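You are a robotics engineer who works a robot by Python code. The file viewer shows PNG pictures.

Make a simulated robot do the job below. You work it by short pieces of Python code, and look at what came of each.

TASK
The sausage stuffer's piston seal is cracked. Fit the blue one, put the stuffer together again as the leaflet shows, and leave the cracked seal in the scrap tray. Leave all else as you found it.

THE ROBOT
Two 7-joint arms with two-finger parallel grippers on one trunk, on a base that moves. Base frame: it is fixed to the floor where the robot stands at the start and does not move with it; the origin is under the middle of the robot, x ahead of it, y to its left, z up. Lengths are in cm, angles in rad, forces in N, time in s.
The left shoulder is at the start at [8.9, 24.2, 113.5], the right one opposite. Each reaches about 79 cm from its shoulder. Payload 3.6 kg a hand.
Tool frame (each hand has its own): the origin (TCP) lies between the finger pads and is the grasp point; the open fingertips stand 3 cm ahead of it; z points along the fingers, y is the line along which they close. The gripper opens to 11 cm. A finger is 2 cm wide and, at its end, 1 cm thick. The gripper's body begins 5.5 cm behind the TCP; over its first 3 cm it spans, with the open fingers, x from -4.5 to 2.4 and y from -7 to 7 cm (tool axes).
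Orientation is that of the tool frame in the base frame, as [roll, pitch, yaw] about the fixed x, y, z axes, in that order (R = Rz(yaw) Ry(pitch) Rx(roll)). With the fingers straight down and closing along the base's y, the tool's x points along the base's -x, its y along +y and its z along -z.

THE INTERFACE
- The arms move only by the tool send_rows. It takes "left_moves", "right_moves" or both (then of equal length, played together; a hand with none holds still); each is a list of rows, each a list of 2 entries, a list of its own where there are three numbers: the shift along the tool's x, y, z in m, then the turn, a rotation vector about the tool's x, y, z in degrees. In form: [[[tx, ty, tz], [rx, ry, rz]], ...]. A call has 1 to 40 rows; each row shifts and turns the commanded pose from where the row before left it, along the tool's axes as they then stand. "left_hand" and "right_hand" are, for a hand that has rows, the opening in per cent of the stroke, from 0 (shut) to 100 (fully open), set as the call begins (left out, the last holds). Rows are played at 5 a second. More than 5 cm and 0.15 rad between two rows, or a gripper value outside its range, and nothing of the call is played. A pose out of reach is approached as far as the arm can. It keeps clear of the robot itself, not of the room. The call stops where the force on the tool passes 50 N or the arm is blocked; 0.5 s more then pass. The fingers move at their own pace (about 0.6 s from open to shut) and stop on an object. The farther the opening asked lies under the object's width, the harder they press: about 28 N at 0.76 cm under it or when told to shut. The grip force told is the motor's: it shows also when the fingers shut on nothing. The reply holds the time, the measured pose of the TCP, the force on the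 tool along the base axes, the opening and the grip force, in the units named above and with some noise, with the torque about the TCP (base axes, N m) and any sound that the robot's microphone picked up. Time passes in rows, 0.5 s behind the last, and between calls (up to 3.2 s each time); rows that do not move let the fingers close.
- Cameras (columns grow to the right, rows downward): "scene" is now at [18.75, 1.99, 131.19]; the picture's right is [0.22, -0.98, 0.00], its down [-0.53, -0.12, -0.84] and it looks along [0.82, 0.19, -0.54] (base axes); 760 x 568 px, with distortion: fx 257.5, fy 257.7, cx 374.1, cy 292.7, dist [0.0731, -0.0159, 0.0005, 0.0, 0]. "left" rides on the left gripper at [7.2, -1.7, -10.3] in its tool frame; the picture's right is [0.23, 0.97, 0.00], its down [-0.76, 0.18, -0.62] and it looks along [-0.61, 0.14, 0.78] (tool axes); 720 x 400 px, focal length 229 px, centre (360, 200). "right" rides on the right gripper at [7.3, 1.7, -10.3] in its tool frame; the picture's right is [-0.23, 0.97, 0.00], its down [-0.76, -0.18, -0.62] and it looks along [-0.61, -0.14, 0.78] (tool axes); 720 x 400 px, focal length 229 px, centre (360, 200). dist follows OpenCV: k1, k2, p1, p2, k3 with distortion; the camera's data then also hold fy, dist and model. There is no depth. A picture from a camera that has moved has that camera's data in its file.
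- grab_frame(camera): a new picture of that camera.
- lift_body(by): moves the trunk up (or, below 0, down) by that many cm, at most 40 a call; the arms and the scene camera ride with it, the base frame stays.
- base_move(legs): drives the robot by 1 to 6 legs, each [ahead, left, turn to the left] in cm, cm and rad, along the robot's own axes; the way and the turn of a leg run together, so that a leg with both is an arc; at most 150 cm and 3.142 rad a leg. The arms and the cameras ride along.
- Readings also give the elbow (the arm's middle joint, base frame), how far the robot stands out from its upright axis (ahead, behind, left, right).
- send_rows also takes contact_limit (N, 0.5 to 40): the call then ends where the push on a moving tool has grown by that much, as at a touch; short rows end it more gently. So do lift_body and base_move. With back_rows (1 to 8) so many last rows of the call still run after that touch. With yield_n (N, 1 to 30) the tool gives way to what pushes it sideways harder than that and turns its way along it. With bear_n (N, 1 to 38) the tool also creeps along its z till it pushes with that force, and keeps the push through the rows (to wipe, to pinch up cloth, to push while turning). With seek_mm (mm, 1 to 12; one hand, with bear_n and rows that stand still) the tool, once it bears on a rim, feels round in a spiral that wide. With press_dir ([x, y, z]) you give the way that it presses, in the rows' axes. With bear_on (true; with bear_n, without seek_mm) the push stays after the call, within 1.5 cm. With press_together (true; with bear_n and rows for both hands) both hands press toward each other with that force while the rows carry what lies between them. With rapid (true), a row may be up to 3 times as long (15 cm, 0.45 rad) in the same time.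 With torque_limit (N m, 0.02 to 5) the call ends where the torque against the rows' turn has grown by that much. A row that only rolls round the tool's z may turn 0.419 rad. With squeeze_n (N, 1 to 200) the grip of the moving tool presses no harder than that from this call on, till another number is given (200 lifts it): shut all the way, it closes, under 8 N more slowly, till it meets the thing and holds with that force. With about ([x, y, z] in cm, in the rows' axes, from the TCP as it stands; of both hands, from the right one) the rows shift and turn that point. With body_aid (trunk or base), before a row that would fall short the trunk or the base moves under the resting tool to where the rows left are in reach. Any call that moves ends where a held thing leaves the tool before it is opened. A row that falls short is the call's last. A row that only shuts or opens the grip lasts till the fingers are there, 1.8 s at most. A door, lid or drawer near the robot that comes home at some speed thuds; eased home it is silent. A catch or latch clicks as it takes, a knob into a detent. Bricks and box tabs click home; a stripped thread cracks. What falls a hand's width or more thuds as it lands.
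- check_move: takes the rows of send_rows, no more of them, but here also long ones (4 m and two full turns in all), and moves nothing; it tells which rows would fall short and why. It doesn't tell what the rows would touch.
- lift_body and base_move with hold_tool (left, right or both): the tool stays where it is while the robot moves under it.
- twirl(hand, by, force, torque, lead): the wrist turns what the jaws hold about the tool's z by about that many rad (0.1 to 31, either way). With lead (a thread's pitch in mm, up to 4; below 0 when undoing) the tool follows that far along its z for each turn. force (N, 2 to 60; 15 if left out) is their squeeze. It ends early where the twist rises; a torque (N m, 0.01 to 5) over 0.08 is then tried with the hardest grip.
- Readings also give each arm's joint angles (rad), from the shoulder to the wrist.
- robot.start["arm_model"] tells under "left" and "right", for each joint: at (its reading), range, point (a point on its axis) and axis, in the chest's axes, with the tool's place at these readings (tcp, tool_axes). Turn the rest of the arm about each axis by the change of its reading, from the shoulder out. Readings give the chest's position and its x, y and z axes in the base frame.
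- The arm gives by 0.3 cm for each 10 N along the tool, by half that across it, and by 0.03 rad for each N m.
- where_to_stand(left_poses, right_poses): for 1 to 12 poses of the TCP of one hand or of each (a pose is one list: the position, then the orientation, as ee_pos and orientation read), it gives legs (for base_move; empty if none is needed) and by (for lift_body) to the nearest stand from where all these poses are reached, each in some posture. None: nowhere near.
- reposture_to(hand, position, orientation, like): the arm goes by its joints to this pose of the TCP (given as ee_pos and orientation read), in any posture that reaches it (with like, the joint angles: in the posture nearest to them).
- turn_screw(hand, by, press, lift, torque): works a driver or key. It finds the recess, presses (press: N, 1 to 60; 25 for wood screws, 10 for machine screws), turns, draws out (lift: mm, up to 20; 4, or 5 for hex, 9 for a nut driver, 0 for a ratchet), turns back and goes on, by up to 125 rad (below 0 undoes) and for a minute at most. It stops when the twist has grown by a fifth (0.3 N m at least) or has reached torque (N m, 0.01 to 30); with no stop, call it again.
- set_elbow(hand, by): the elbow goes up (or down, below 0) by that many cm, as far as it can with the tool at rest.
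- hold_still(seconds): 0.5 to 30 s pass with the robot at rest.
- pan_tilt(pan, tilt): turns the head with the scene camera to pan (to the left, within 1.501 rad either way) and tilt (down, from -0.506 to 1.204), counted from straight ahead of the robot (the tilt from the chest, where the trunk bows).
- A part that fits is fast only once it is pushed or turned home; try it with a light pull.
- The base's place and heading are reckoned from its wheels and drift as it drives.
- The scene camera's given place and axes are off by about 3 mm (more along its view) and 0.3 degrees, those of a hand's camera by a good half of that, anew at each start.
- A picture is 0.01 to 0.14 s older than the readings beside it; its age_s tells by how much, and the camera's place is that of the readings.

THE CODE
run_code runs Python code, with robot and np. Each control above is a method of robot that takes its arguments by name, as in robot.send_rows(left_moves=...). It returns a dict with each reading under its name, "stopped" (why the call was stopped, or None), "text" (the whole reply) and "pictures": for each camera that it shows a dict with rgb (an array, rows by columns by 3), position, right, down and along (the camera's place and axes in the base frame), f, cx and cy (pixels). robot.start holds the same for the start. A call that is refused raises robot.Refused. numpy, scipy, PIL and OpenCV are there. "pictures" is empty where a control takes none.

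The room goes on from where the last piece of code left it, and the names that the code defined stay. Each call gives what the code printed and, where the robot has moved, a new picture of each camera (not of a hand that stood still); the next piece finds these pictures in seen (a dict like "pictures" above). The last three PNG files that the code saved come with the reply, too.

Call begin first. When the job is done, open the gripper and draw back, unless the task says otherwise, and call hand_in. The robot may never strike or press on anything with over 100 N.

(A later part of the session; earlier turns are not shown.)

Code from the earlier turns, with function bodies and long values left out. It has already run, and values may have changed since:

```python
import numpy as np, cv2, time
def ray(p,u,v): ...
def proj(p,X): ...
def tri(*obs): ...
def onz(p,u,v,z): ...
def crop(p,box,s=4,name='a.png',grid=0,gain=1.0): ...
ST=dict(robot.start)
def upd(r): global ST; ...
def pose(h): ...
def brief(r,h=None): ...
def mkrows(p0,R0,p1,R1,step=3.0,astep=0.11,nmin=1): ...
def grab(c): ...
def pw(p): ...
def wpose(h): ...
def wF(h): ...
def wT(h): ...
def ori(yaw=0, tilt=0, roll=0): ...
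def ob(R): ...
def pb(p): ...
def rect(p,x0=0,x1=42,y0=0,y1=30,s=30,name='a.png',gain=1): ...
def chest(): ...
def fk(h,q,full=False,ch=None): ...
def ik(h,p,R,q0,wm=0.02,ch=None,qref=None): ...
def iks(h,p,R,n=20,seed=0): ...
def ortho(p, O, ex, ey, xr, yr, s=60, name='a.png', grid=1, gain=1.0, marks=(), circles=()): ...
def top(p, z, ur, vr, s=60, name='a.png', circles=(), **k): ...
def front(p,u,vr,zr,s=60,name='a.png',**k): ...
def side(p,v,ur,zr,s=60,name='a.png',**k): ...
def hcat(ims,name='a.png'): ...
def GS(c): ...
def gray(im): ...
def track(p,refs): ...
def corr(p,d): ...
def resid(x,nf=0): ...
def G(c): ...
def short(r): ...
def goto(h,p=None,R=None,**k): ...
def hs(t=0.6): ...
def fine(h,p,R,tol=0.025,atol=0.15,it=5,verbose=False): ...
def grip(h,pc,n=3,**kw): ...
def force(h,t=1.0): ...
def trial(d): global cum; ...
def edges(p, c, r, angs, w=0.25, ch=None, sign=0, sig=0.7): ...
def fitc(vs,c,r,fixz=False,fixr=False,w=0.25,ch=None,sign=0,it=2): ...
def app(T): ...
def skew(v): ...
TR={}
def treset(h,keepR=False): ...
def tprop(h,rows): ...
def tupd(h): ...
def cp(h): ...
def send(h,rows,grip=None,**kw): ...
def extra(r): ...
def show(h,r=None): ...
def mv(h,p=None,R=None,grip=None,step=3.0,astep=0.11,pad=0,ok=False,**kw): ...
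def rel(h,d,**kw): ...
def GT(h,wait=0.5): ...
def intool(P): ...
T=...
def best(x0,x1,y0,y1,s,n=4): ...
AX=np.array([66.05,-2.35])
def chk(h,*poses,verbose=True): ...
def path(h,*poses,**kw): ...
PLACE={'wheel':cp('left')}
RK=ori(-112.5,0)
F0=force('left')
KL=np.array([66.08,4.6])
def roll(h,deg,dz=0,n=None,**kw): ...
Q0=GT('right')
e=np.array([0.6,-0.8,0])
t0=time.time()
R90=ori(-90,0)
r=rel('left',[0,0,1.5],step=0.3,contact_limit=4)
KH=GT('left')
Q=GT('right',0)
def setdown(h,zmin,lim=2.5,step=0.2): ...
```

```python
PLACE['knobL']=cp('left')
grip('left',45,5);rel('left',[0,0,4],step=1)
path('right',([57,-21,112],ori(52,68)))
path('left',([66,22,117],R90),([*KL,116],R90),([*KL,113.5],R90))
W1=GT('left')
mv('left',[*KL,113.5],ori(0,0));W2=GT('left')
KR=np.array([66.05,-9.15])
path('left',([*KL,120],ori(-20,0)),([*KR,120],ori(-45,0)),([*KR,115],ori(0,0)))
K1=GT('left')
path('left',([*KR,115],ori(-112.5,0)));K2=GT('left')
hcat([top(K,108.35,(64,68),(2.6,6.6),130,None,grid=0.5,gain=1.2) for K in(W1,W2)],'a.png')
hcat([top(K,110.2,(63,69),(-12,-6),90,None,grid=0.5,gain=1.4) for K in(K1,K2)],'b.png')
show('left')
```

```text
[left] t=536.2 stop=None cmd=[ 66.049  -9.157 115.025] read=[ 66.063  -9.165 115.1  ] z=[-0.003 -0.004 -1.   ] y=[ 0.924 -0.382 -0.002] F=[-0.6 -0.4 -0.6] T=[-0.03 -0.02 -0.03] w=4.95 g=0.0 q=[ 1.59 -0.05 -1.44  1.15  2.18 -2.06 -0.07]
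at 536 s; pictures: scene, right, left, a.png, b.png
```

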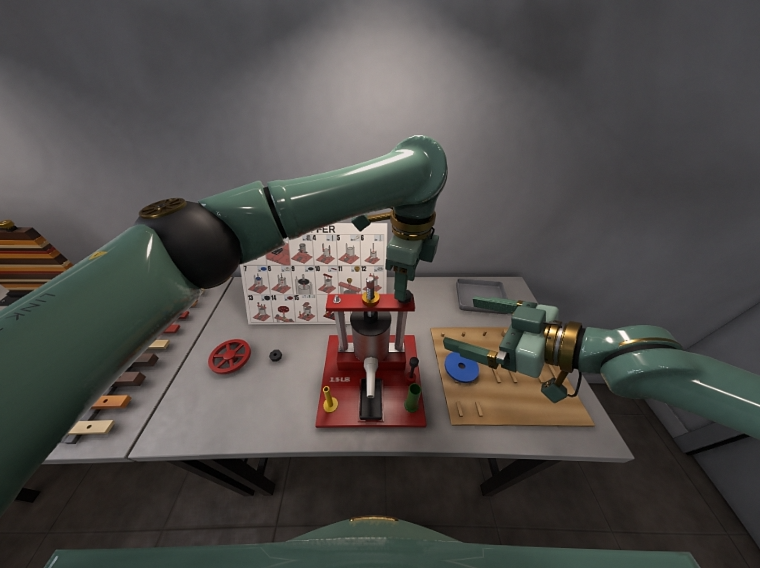

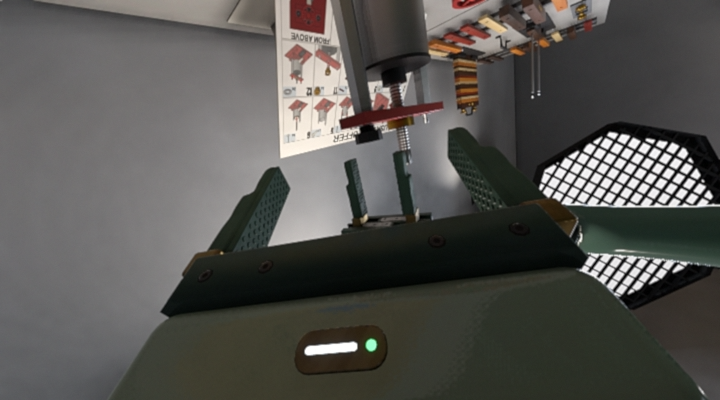

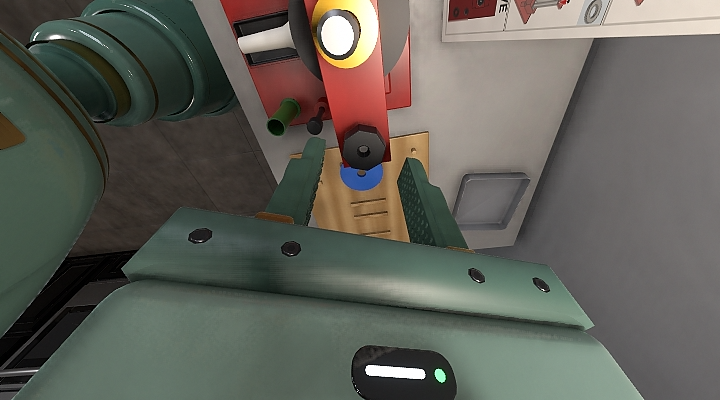

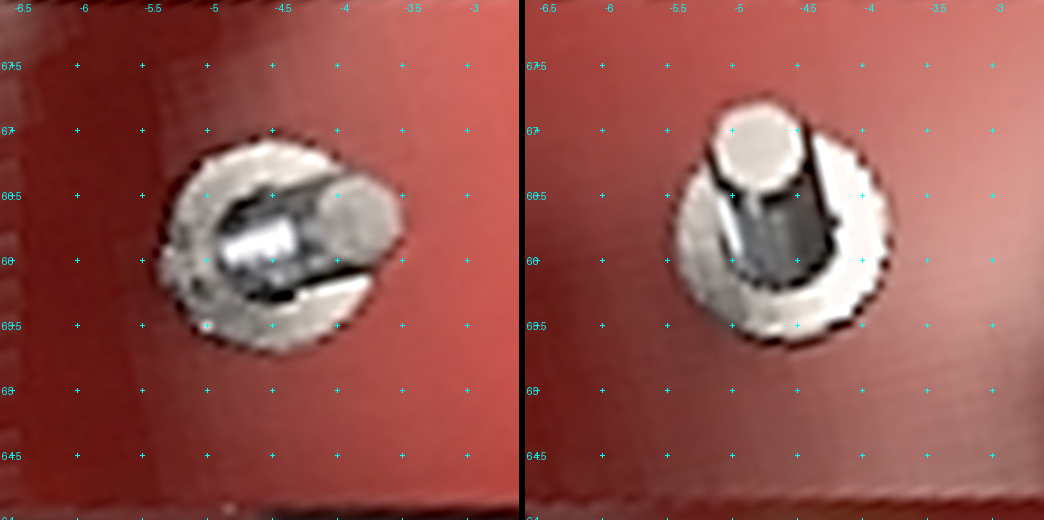

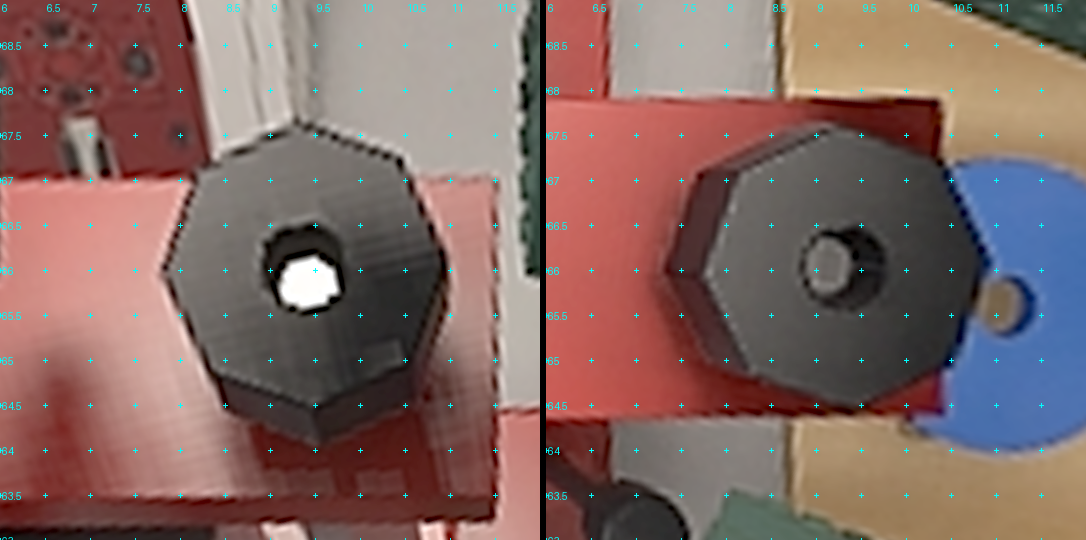

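```python
KR=np.array([66.06,-9.35]);KL=np.array([66.12,4.61])
mv('left',[*KR,113.5],RK);mv('left',[*KR,111.8],RK,step=0.6,contact_limit=4)
F0=force('left');grip('left',0,8,squeeze_n=200);show('left');print(force('left')-F0)
for i in range(4):
    r=roll('left',-8 if i<1 else -20,dz=-0.01,torque_limit=1.0);print(i,r['stopped'],wF('left').round(1),wT('left').round(2),ST['left_gripper_width'])
    if r['stopped']:break
r=upd(robot.twirl(hand='left',by=-31,force=15,lead=-1.25));treset('left');show('left',r)
Q=GT('right')
ortho(Q,[*KR,0],[0.8,-0.6,0],[0,0,1],(-3,3),(106,114),90,'a.png',grid=0.5,gain=1.6)
```

```text
[left] t=540.9 stop=None cmd=[ 66.073  -9.341 111.811] read=[ 66.052  -9.317 111.83 ] z=[ 0.003 -0.003 -1.   ] y=[ 0.924 -0.382  0.004] F=[-1.7 -0.4  2.2] T=[-0.04  0.   -0.04] w=2.9 g=28.0 q=[ 1.52 -0.05 -1.46  1.15  2.09 -2.   -0.1 ]
[-0.584 -0.96   1.41 ]
0 None [0.2 1.  1.6] [-0.03 -0.01 -0.12] 2.9
1 None [-1.2  1.   1.8] [-0.   -0.01 -0.09] 2.9
2 None [-1.4  0.5  1.3] [-0.01 -0.03 -0.07] 2.87
3 None [-2.   1.4  2.6] [-0.03 -0.   -0.03] 2.87
[left] t=616.8 stop=None cmd=[ 66.033  -9.312 112.07 ] read=[ 66.033  -9.312 112.07 ] z=[-0.008 -0.006 -1.   ] y=[-0.971  0.238  0.007] F=[ 0.6  0.4 -0.2] T=[0.02 0.   0.02] w=4.51 g=0.0 q=[ 1.82 -0.09 -1.91  1.15  2.38 -1.59  2.96]
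    left_mean force : [0.03, 0.22, -0.25]
    right_mean force : [0.1, -0.04, 0.3]
    fingers rolled : -17.802
    strokes : 7
at 617 s; pictures: scene, left, a.png
```

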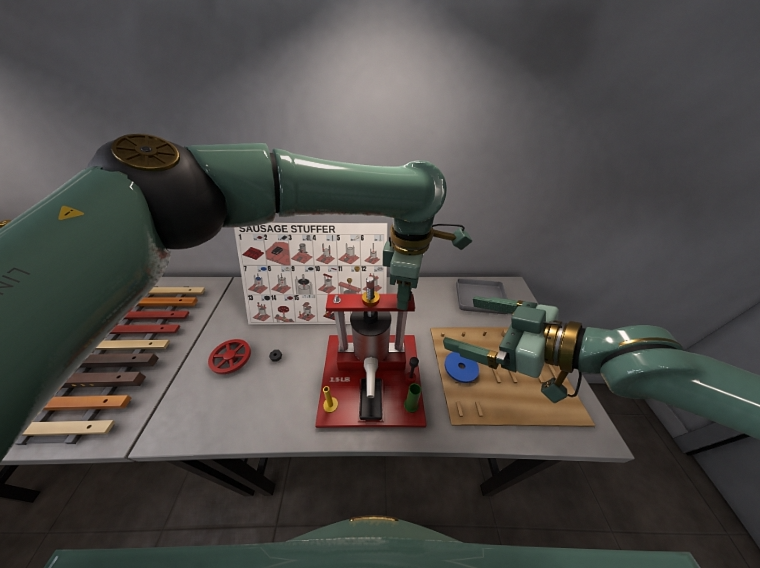

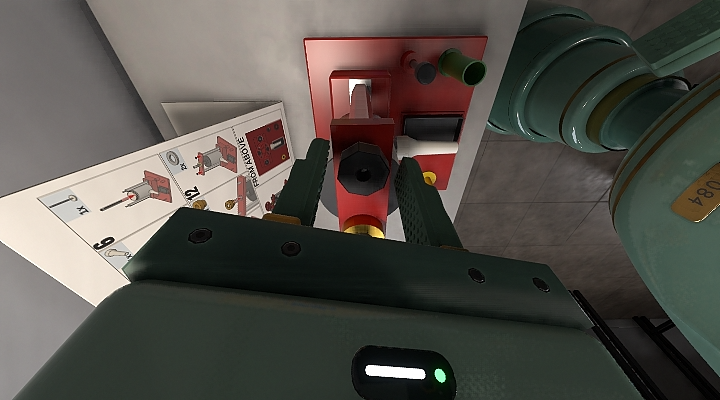

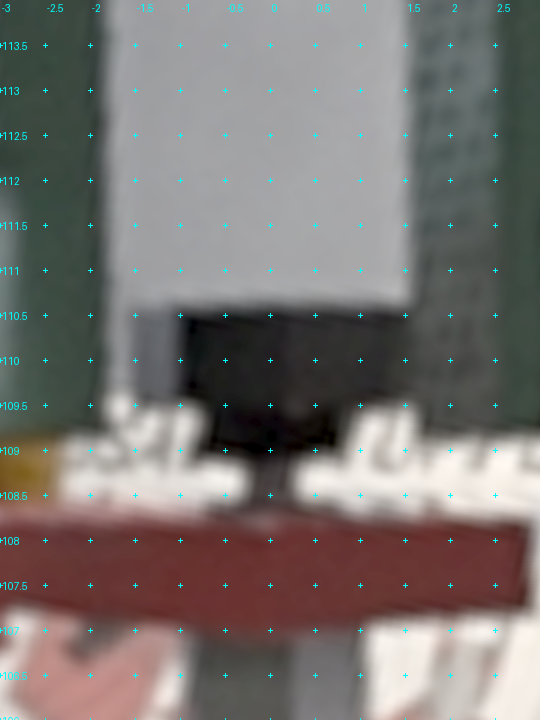

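```python
def yawof(h):
    R=cp(h)[1];return np.degrees(np.arctan2(-R[1,0],-R[0,0]))
y0=yawof('left');print(y0)
zk=112.25
mv('left',[*KR,zk],ori(y0,0))
off=False
for k in range(5):
    roll('left',180,n=18)
    mv('left',[*KR,zk],ori(y0-180,0))
    grip('left',0,6,squeeze_n=15);w=ST['left_gripper_width']
    r=roll('left',-180,dz=-0.0625,n=24,torque_limit=0.3);zk+=0.0625
    print(k,w,r['stopped'],wF('left').round(1),wT('left').round(2))
    r=rel('left',[0,0,0.5],step=0.1,contact_limit=3,ok=True);f=force('left');print('  pull',r['stopped'] is not None,f,cp('left')[0])
    if not r['stopped'] and f[2]>-2: off=True;break
    mv('left',[*KR,zk],ori(y0,0));grip('left',42,4)
print(off);show('left')
Q=GT('right')
ortho(Q,[*KR,0],[0.8,-0.6,0],[0,0,1],(-3,3),(106,114),90,'a.png',grid=0.5,gain=1.6)
```

```text
76.23734330180791
0 2.91 None [-1.6  1.1  3.8] [ 0.05 -0.02 -0.04]
  pull True [-1.214 -2.239  1.12 ] [ 66.083  -9.357 112.34 ]
1 2.9 None [-0.5 -0.3  0.4] [-0.02  0.01  0.03]
  pull False [-0.124  0.076 -0.35 ] [ 66.059  -9.329 112.844]
True
[left] t=647.6 stop=None cmd=[ 66.059  -9.329 112.844] read=[ 66.072  -9.281 112.74 ] z=[-0.002 -0.001 -1.   ] y=[-0.972  0.234  0.002] F=[-0.7 -0.3  0.5] T=[ 0.01 -0.01 -0.02] w=2.9 g=13.7 q=[ 1.82 -0.09 -1.9   1.15  2.38 -1.6   2.98]
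at 648 s; pictures: scene, left, a.png
```

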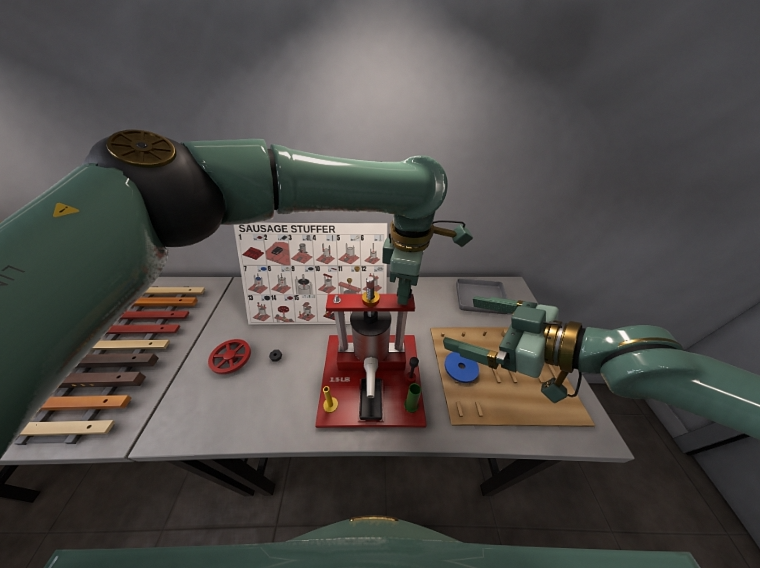

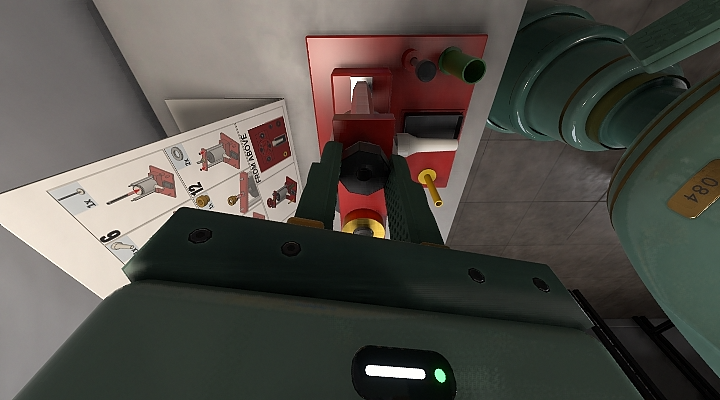

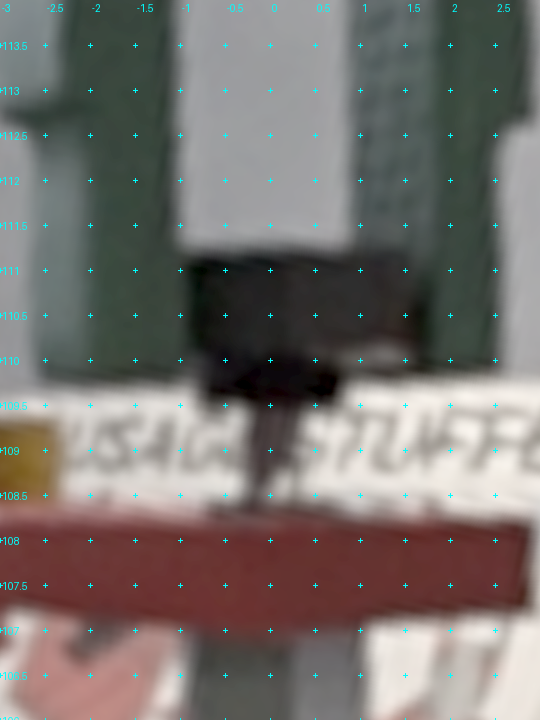

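```python
r=rel('left',[0,0,1.5],step=0.3,contact_limit=4)
path('left',([*KR,121],ori(60,0)),([65,8,121],ori(-20,0)),([67,18.5,118],R90),([67,18.5,89],R90))
setdown('left',86.9);PLACE['knobR']=cp('left')
grip('left',45,5);rel('left',[0,0,4],step=1)
path('left',([66,19,120],R90),([*KR,120],R90),([*KR,113.5],ori(0,0)));W3=GT('left')
path('left',([*KR,113.5],R90));W4=GT('left')
hcat([top(K,108.35,(64,68),(-11.35,-7.35),130,None,grid=0.5,gain=1.2) for K in(W3,W4)],'a.png')
show('left')
```

```text
[left] t=661.7 stop=stopped in row 11 (left hand): the force on the tool changed by as much as was asked; the commanded pose now lies on the row's line, as far along as the tool got cmd=[67.002 18.373 87.25 ] read=[67.002 18.373 87.25 ] z=[-0.004  0.004 -1.   ] y=[ 1.     0.004 -0.004] F=[0.7 0.5 2.1] T=[ 0.03 -0.02  0.01] w=2.9 g=13.9 q=[ 0.76  0.44 -0.94  1.23  1.35 -1.75 -0.44]
    stopped in row 11 (left hand) : the force on the tool changed by as much as was asked; the commanded pose now lies on the row's line, as far along as the tool got
[left] t=677.0 stop=None cmd=[ 66.095  -9.369 113.454] read=[ 66.064  -9.237 113.47 ] z=[-0.006 -0.002 -1.   ] y=[ 1.    -0.004 -0.006] F=[-0.3 -0.1  0. ] T=[-0.02  0.01  0.01] w=4.9 g=0.0 q=[ 1.44 -0.08 -1.3   1.14  2.05 -2.18  0.36]
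at 677 s; pictures: scene, left, a.png
```

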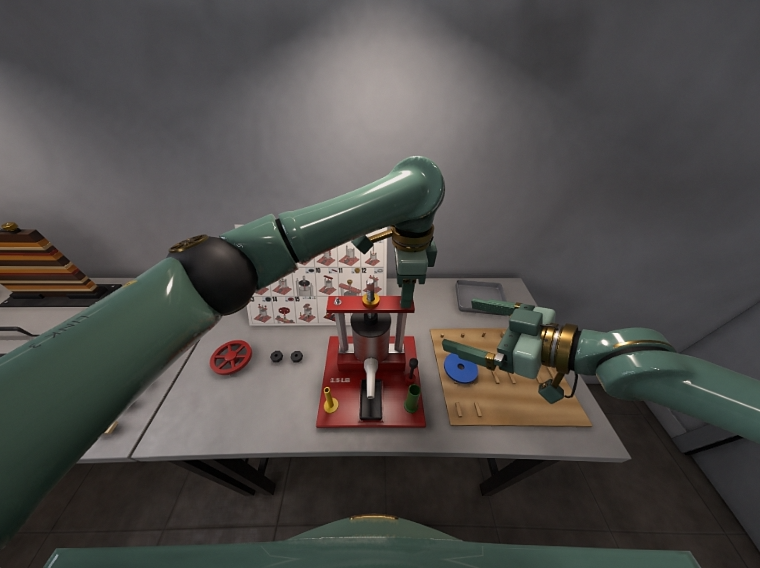

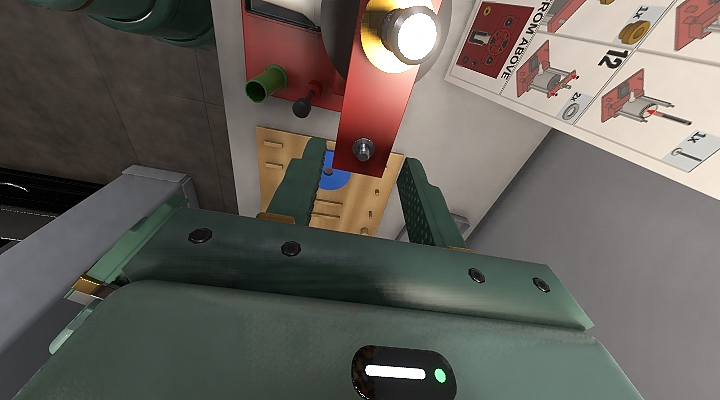

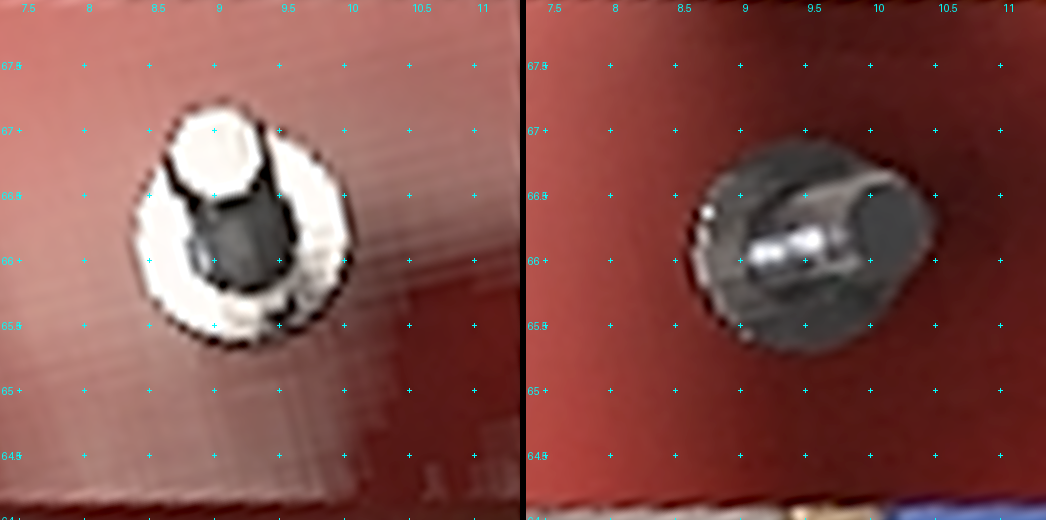

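```python
mv('left',[66.1,-9.38,112.2],R90,grip=22,step=0.5)
F0=force('left');W5=GT('left',0)
r=setdown('left',110.8,lim=2.0,step=0.1);print(force('left')-F0)
W6=GT('left',0)
hcat([top(intool(W5),3.85,(-2,2),(-2,2),130,None,grid=0.5,gain=1.6),top(intool(W6),2.85,(-2,2),(-2,2),130,None,grid=0.5,gain=1.6)])
```

```text
[left] t=681.5 stop=stopped in row 9 (left hand): the force on the tool changed by as much as was asked; the commanded pose now lies on the row's line, as far along as the tool got cmd=[ 66.08  -9.48 111.39] read=[ 66.08  -9.48 111.39] z=[ 0.001 -0.    -1.   ] y=[ 1.    -0.002  0.001] F=[-0.1 -0.2  2.6] T=[-0.01 -0.02 -0.01] w=2.38 g=0.2 q=[ 1.4  -0.08 -1.31  1.13  1.99 -2.14  0.33]
    stopped in row 9 (left hand) : the force on the tool changed by as much as was asked; the commanded pose now lies on the row's line, as far along as the tool got
[0.118 0.165 2.28 ]
at 682 s; pictures: scene, left, a.png
```

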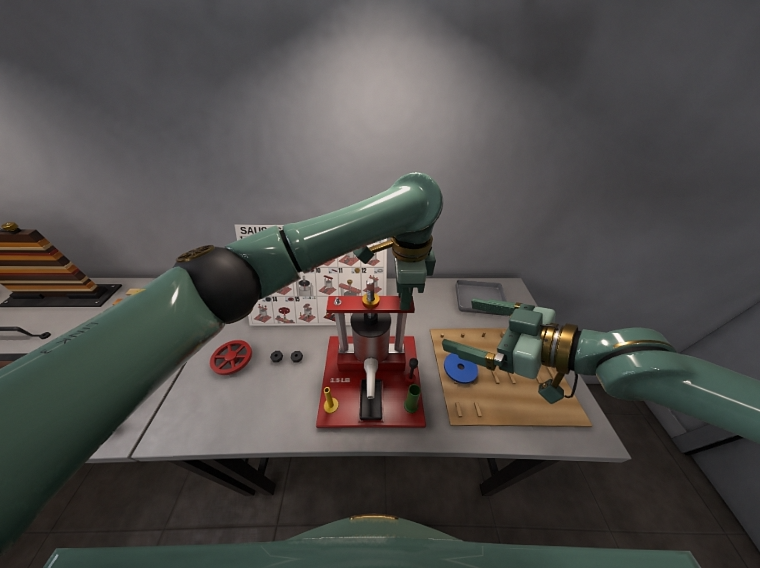

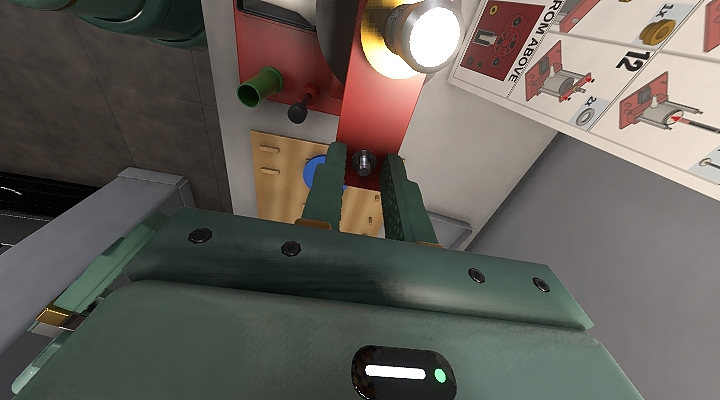

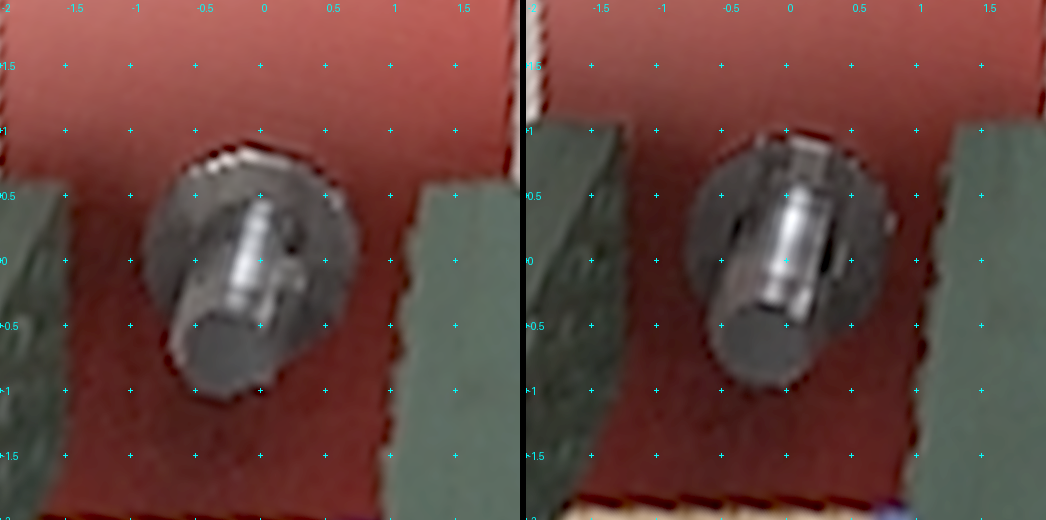

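```python
TR['left']['p'][:2]=[66.1,-9.42]
grip('left',0,8,squeeze_n=10);show('left');print(force('left')-F0)
W7=GT('left',0)
for i in range(4):
    r=rel('left',[0,0,0.3 if i==0 else 0.7],step=0.1,contact_limit=3,ok=True);print(r['stopped'],force('left',0.6)-F0,ST['left_gripper_width'],ST['left_finger_force'])
    if r['stopped']:break
W8=GT('left',0);Q=GT('right',0)
hcat([top(intool(W7),2.85,(-2,2),(-2,2),110,None,grid=0.5,gain=1.6),top(intool(W8),2.85,(-2,2),(-2,2),110,None,grid=0.5,gain=1.6),ortho(Q,[*KR,0],[0.8,-0.6,0],[0,0,1],(-2.5,2.5),(107.5,112.5),90,None,grid=0.5,gain=1.6)])
```

```text
[left] t=684.8 stop=None cmd=[ 66.08   -9.468 111.39 ] read=[ 66.06   -9.516 111.39 ] z=[ 0.001 -0.    -1.   ] y=[ 1.    -0.002  0.001] F=[1.9 0.3 0.8] T=[ 0.01 -0.08  0.02] w=1.44 g=7.9 q=[ 1.4  -0.08 -1.31  1.13  1.99 -2.14  0.33]
[1.141 0.154 1.18 ]
None [ 0.095 -0.223 -0.18 ] 1.44 8.0
None [-0.253  0.173  0.   ] 1.44 8.3
None [ 0.096 -0.068 -0.27 ] 1.44 8.6
None [-0.097 -0.015 -0.29 ] 1.44 8.0
at 695 s; pictures: scene, left, a.png
```

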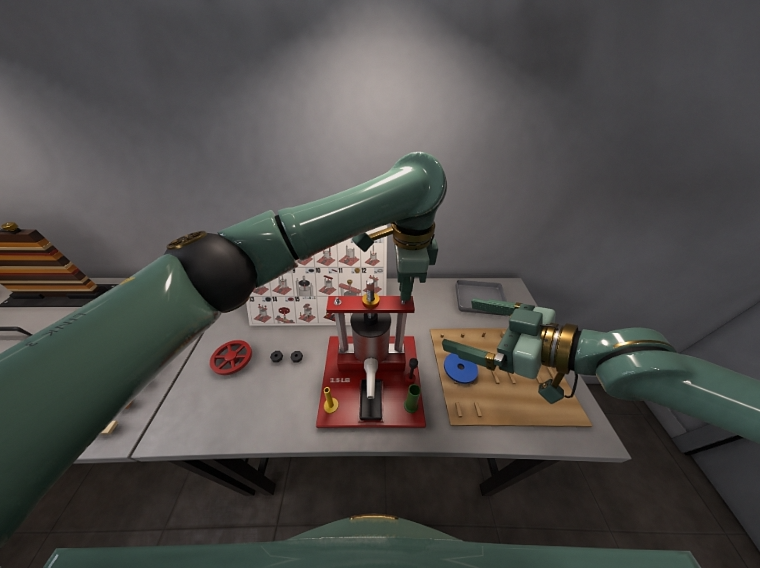

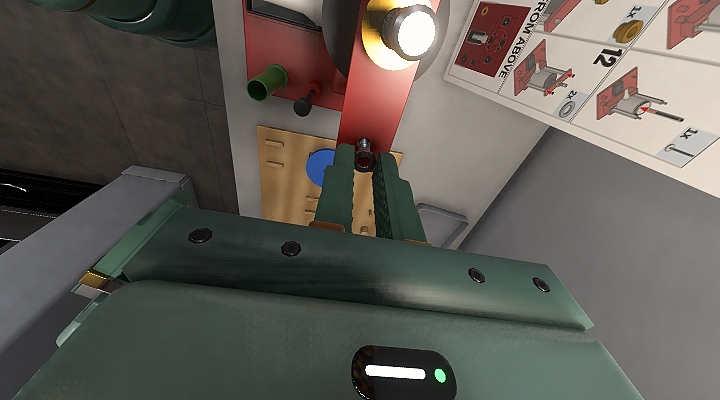

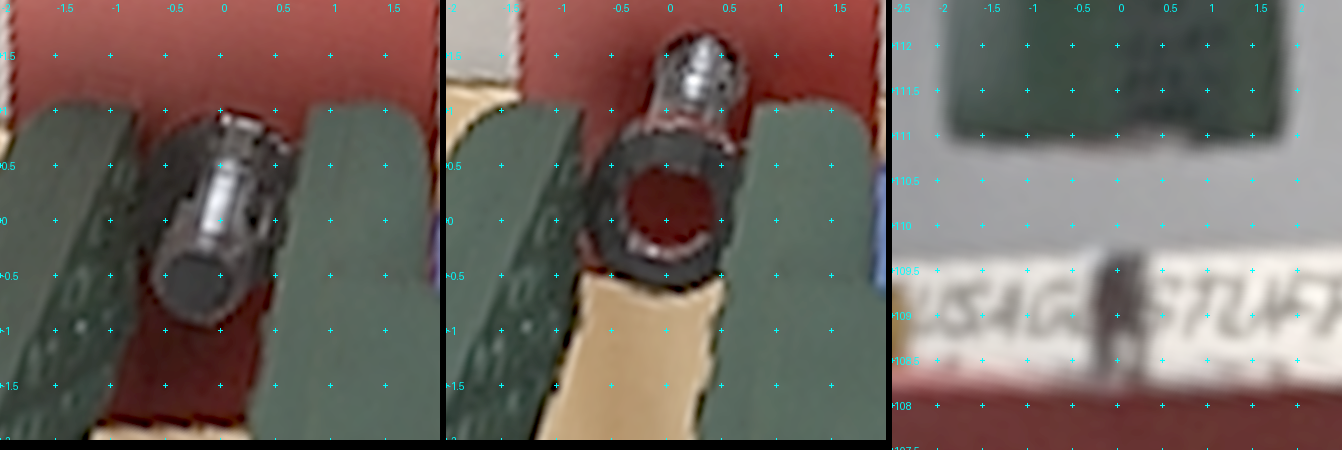

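```python
def laywasher(name,xy):
    p=cp('left')[0]
    path('left',([p[0],p[1],120],R90),([*xy,120],R90),([*xy,88],R90),step=2)
    setdown('left',86.5,lim=2.0,step=0.1);PLACE[name]=cp('left');A=GT('left')
    grip('left',22,5);rel('left',[0,0,0.5],step=0.2);rel('left',[0,0,1.5]);B=GT('left')
    return [top(intool(A),2.85,(-2,2),(-2,2),100,None,grid=0.5,gain=1.3),top(B,84.05,(xy[0]-2,xy[0]+2),(xy[1]-2,xy[1]+2),100,None,grid=0.5)]
ims=laywasher('washR',[60,19])
path('left',([60,19,116],R90),([*KL,116],R90),([*KL,112.2],R90))
F0=force('left');r=setdown('left',110.8,lim=2.0,step=0.1);print(force('left')-F0)
W6=GT('left',0)
hcat(ims+[top(intool(W6),2.85,(-2,2),(-2,2),100,None,grid=0.5,gain=1.6)])
```

```text
[left] t=706.2 stop=stopped in row 13 (left hand): the force on the tool changed by as much as was asked; the commanded pose now lies on the row's line, as far along as the tool got cmd=[59.952 19.057 87.   ] read=[59.952 19.057 87.   ] z=[-0.001  0.    -1.   ] y=[ 1.    -0.002 -0.001] F=[-1.3  0.2  1.6] T=[-0.03  0.02 -0.01] w=1.44 g=8.2 q=[ 0.72  0.66 -1.12  1.58  1.4  -1.7  -0.24]
    stopped in row 13 (left hand) : the force on the tool changed by as much as was asked; the commanded pose now lies on the row's line, as far along as the tool got
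[left] t=718.7 stop=stopped in row 12 (left hand): the force on the tool changed by as much as was asked; the commanded pose now lies on the row's line, as far along as the tool got cmd=[ 66.138   4.717 111.4  ] read=[ 66.138   4.717 111.4  ] z=[ 0.005  0.001 -1.   ] y=[ 1.    -0.003  0.005] F=[1.7 0.5 0.8] T=[ 0.02 -0.01 -0.03] w=2.42 g=0.0 q=[ 1.36  0.35 -1.25  1.55  2.1  -2.23  0.35]
    stopped in row 12 (left hand) : the force on the tool changed by as much as was asked; the commanded pose now lies on the row's line, as far along as the tool got
[1.008 0.388 1.64 ]
at 720 s; pictures: scene, left, a.png
```

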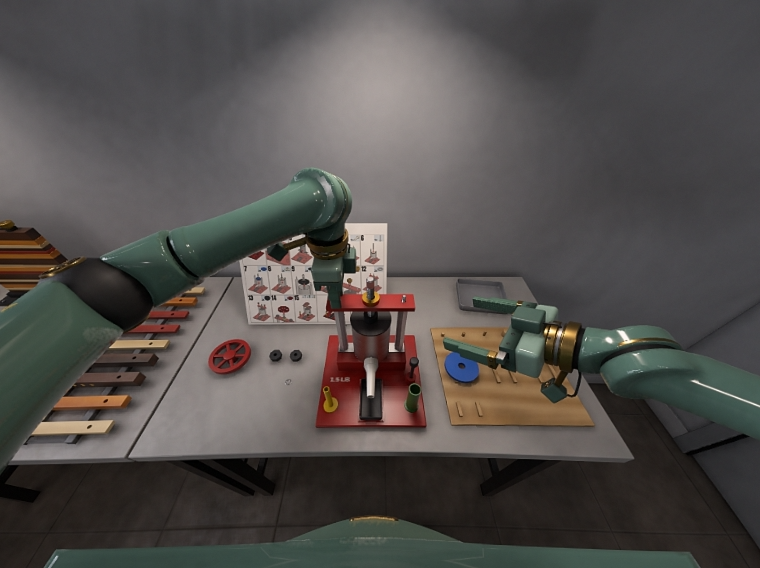

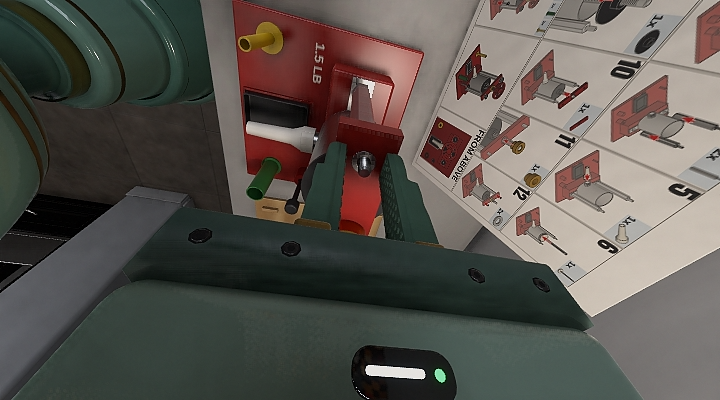

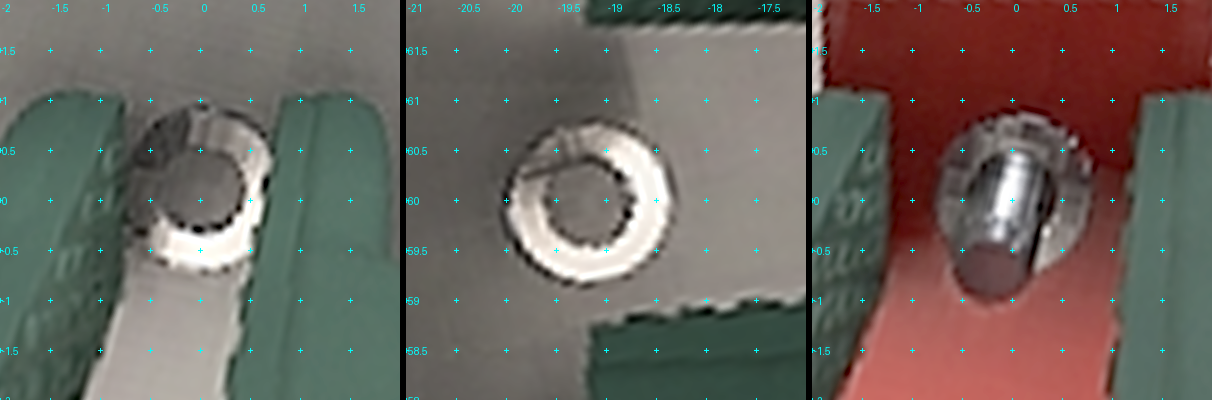

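```python
TR['left']['p'][:2]=[66.12,4.65]
grip('left',0,8,squeeze_n=10);show('left');print(force('left')-F0)
for i in range(4):
    r=rel('left',[0,0,0.3 if i==0 else 0.7],step=0.1,contact_limit=3,ok=True);print(r['stopped'],force('left',0.6)-F0,ST['left_gripper_width'],ST['left_finger_force'])
    if r['stopped']:break
W8=GT('left',0)
assert not r['stopped'] and 1.3<ST['left_gripper_width']<1.6
ims=laywasher('washL',[60,25])
hcat([top(intool(W8),2.85,(-2,2),(-2,2),100,None,grid=0.5,gain=1.6)]+ims)
path('left',([60,25,120],R90),([*AX,120],R90),grip=50)
T=GT('left');top(T,109.5,(61,71),(-13,8),55,'b.png',circles=[(*AX,1.8)])
```

```text
[left] t=722.3 stop=None cmd=[ 66.12   4.65 111.4 ] read=[ 66.148   4.715 111.39 ] z=[ 0.002  0.002 -1.   ] y=[ 1.    -0.004  0.002] F=[-0.4  1.1  0.7] T=[-0.01 -0.02 -0.01] w=1.46 g=8.3 q=[ 1.36  0.35 -1.25  1.54  2.1  -2.23  0.35]
[-0.513  0.513  1.23 ]
stopped in row 3 (left hand): the force on the tool changed by as much as was asked; the commanded pose now lies on the row's line, as far along as the tool got [ 1.86  -0.022  1.79 ] 0.69 21.5
Traceback (most recent call last):
  File "code53", line 8, in <module>
    assert not r['stopped'] and 1.3<ST['left_gripper_width']<1.6
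           ^^^^^^^^^^^^^^^^^^^^^^^^^^^^^^^^^^^^^^^^^^^^^^^^^^^^^
AssertionError
at 726 s; pictures: scene, left
```

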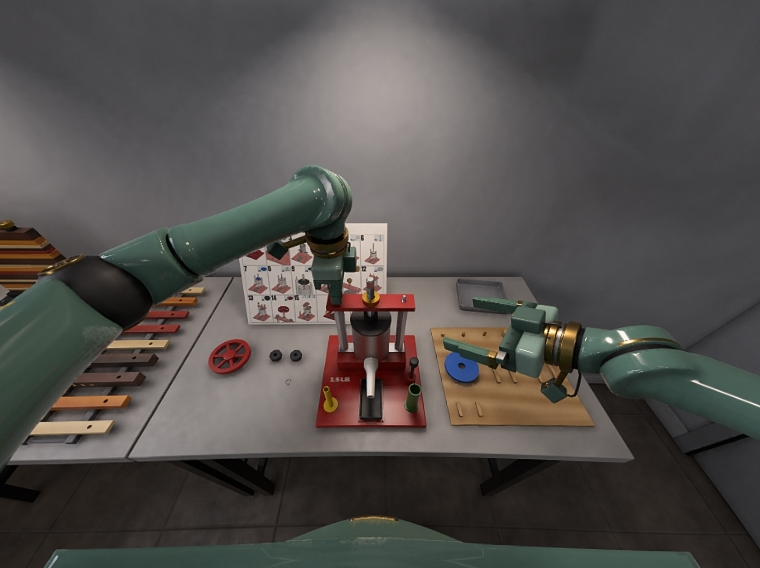

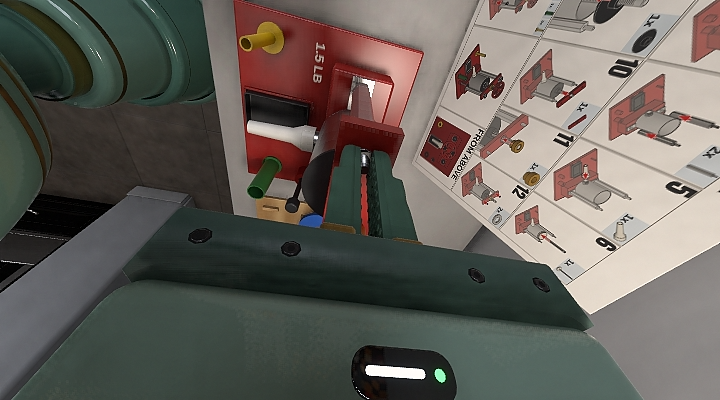

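```python
grip('left',22,5)
mv('left',[*KL,113],R90);W1=GT('left')
mv('left',[*KL,112.0],R90,step=0.4)
F0=force('left');r=setdown('left',110.8,lim=3.0,step=0.1);print(force('left')-F0)
W6=GT('left',0)
hcat([top(W1,108.45,(64,68),(2.6,6.6),130,None,grid=0.5,gain=1.4),top(intool(W6),2.85,(-2,2),(-2,2),130,None,grid=0.5,gain=1.6)])
```

```text
[left] t=732.4 stop=stopped in row 10 (left hand): the force on the tool changed by as much as was asked; the commanded pose now lies on the row's line, as far along as the tool got cmd=[ 66.156   4.63  111.49 ] read=[ 66.156   4.63  111.49 ] z=[-0.002  0.001 -1.   ] y=[ 1.    -0.006 -0.002] F=[0.6 0.8 2.2] T=[0.   0.01 0.03] w=2.35 g=0.0 q=[ 1.36  0.35 -1.26  1.54  2.1  -2.22  0.35]
    stopped in row 10 (left hand) : the force on the tool changed by as much as was asked; the commanded pose now lies on the row's line, as far along as the tool got
[0.58  0.453 1.25 ]
at 733 s; pictures: scene, left, a.png
```

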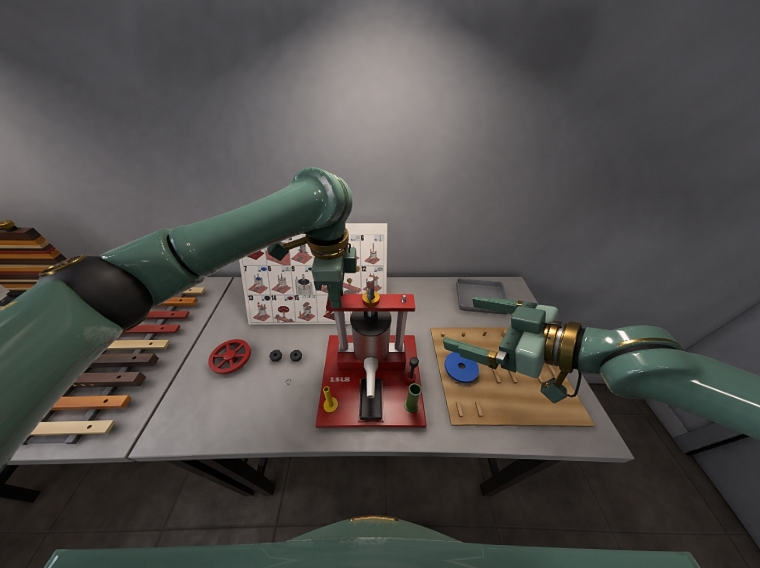

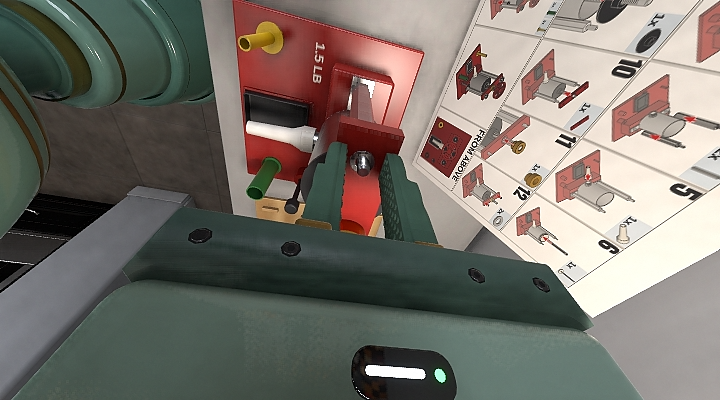

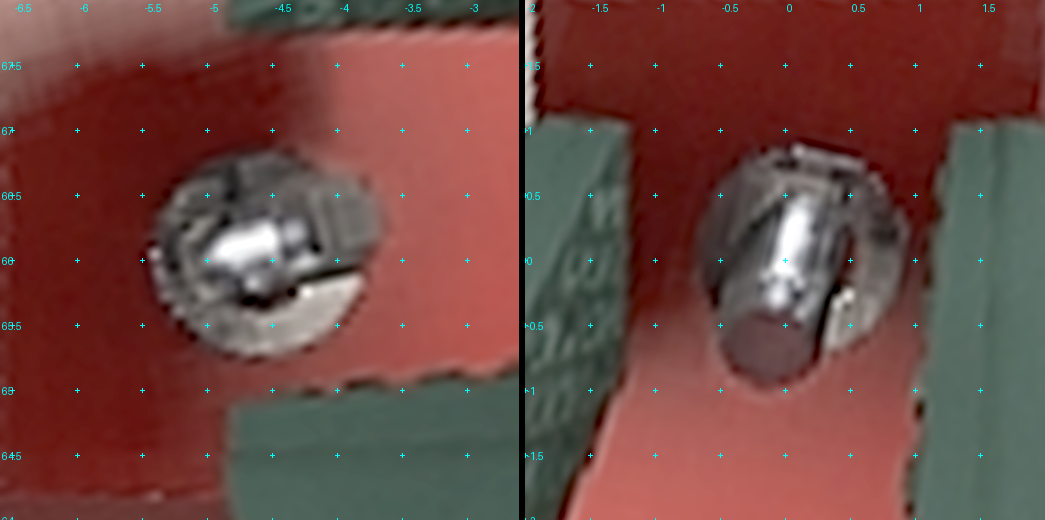

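```python
rel('left',[-0.07,0,0.3],step=0.2);r=setdown('left',110.8,lim=3.0,step=0.1);print(force('left')-F0)
rel('left',[0,0,-0.08]);print(force('left')-F0)
W6=GT('left',0)
grip('left',0,8,squeeze_n=12);show('left');print(force('left')-F0)
W7=GT('left',0)
hcat([top(intool(W),2.85,(-2,2),(-2,2),130,None,grid=0.5,gain=1.6) for W in(W6,W7)])
```

```text
[left] t=735.8 stop=stopped in row 6 (left hand): the force on the tool changed by as much as was asked; the commanded pose now lies on the row's line, as far along as the tool got cmd=[ 66.04    4.547 111.52 ] read=[ 66.04    4.547 111.52 ] z=[-0.002  0.001 -1.   ] y=[ 1.    -0.006 -0.002] F=[-0.   0.7  1.3] T=[ 0.03  0.02 -0.01] w=2.39 g=0.0 q=[ 1.37  0.35 -1.26  1.54  2.1  -2.22  0.35]
    stopped in row 6 (left hand) : the force on the tool changed by as much as was asked; the commanded pose now lies on the row's line, as far along as the tool got
[ 0.133 -0.233  0.93 ]
[1.158 0.139 3.77 ]
[left] t=740.6 stop=None cmd=[ 66.04    4.547 111.44 ] read=[ 65.963   4.568 111.37 ] z=[-0.002  0.001 -1.   ] y=[ 1.    -0.004 -0.002] F=[-0.1  0.7  4.1] T=[-0.   -0.01  0.02] w=1.46 g=10.8 q=[ 1.37  0.35 -1.26  1.54  2.1  -2.22  0.35]
[-1.346  0.575  3.68 ]
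at 742 s; pictures: scene, left, a.png
```

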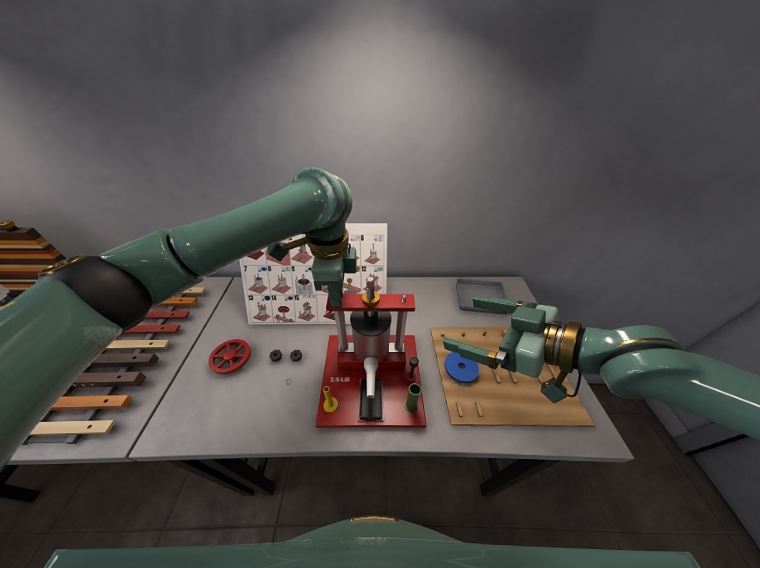

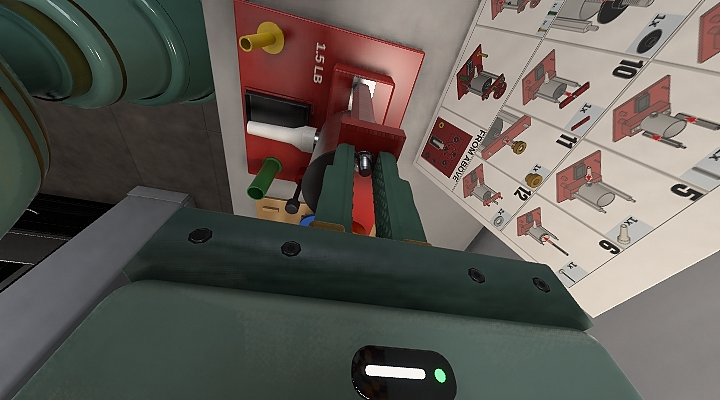

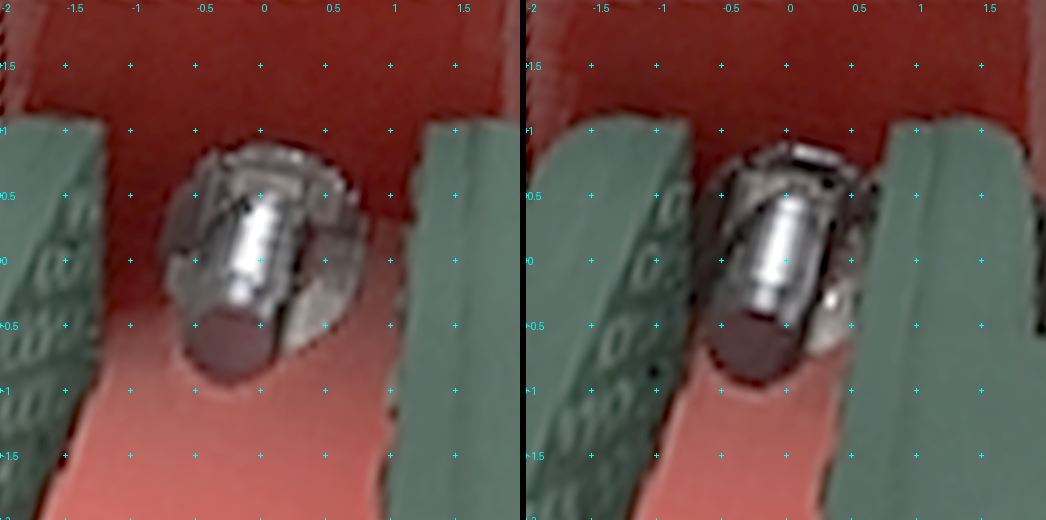

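```python
for dz in(0.3,0.7,0.7,0.8):
    r=rel('left',[0,0,dz],step=0.1);print(r['stopped'],force('left',0.6)-F0,ST['left_gripper_width'],ST['left_finger_force'])
    if r['stopped'] or ST['left_gripper_width']<1.3:break
W8=GT('left',0)
top(intool(W8),2.85,(-2,2),(-2,2),130,'a.png',grid=0.5,gain=1.6)
```

```text
None [-0.368  0.132  0.07 ] 1.45 11.2
[left] t=745.0 stop=stopped in row 8 (left hand): the held thing left the tool; the commanded pose is now the measured one cmd=[ 66.099   4.687 112.2  ] read=[ 66.099   4.687 112.2  ] z=[ 0.005  0.004 -1.   ] y=[ 1.    -0.003  0.005] F=[ 3.3 -0.2  0.6] T=[-0.01 -0.09 -0.03] w=0.66 g=22.5 q=[ 1.39  0.35 -1.27  1.55  2.13 -2.22  0.36]
    stopped in row 8 (left hand) : the held thing left the tool; the commanded pose is now the measured one
Traceback (most recent call last):
  File "code56", line 3, in <module>
    r=rel('left',[0,0,dz],step=0.1);print(r['stopped'],force('left',0.6)-F0,ST['left_gripper_width'],ST['left_finger_force'])
  File "code29", line 53, in rel
    kw.setdefault('step',1.0); return mv(h,cp(h)[0]+np.array(d,float),None,**kw)
                                      ~~^^^^^^^^^^^^^^^^^^^^^^^^^^^^^^^^^^^^^^^^
  File "code29", line 48, in mv
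    show(h,r);raise RuntimeError('move ended early')
              ^^^^^^^^^^^^^^^^^^^^^^^^^^^^^^^^^^^^^^
RuntimeError: move ended early
at 745 s; pictures: scene, left
```

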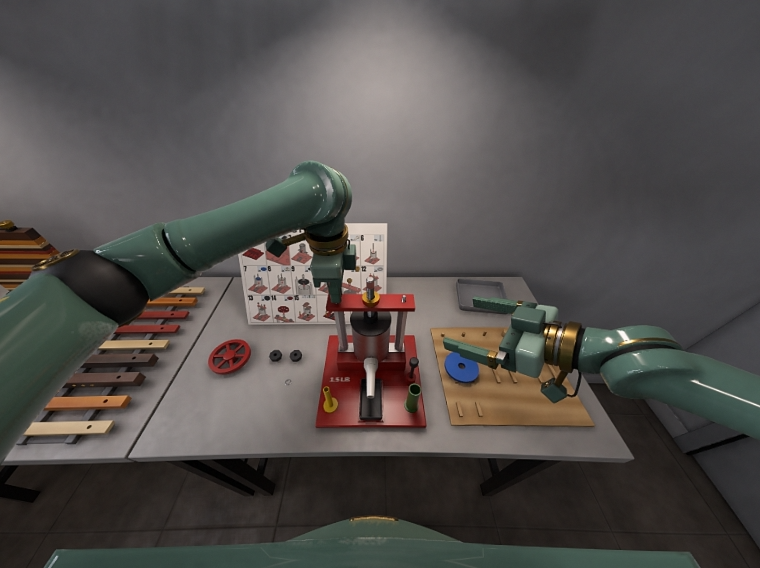

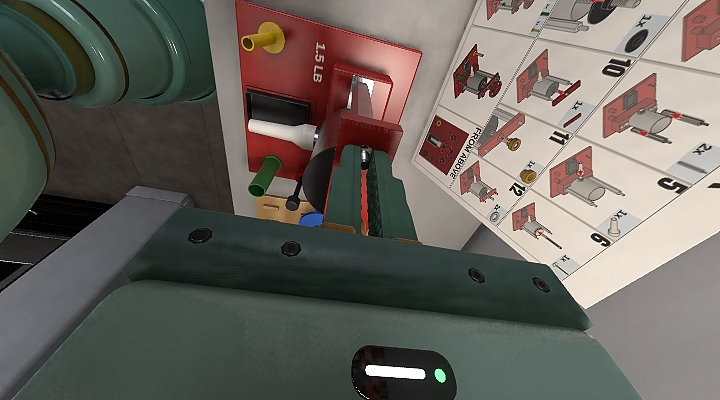

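```python
grip('left',22,5)
mv('left',[*KL,114],R90);W1=GT('left')
path('left',([*KL,119.5],R90),([*AX,119.5],R90),grip=48)
T=GT('left')
mv('left',[*AX,115],R90,step=1,contact_limit=4);T2=GT('left')
hcat([top(W1,108.45,(64,68),(2.6,6.6),100,None,grid=0.5,gain=1.4)]+[top(t,109.5,(63.5,68.5),(-5,0.2),80,None,circles=[(*AX,1.8)],grid=0.5) for t in(T,T2)])
```

```text
at 753 s; pictures: scene, left, a.png
```

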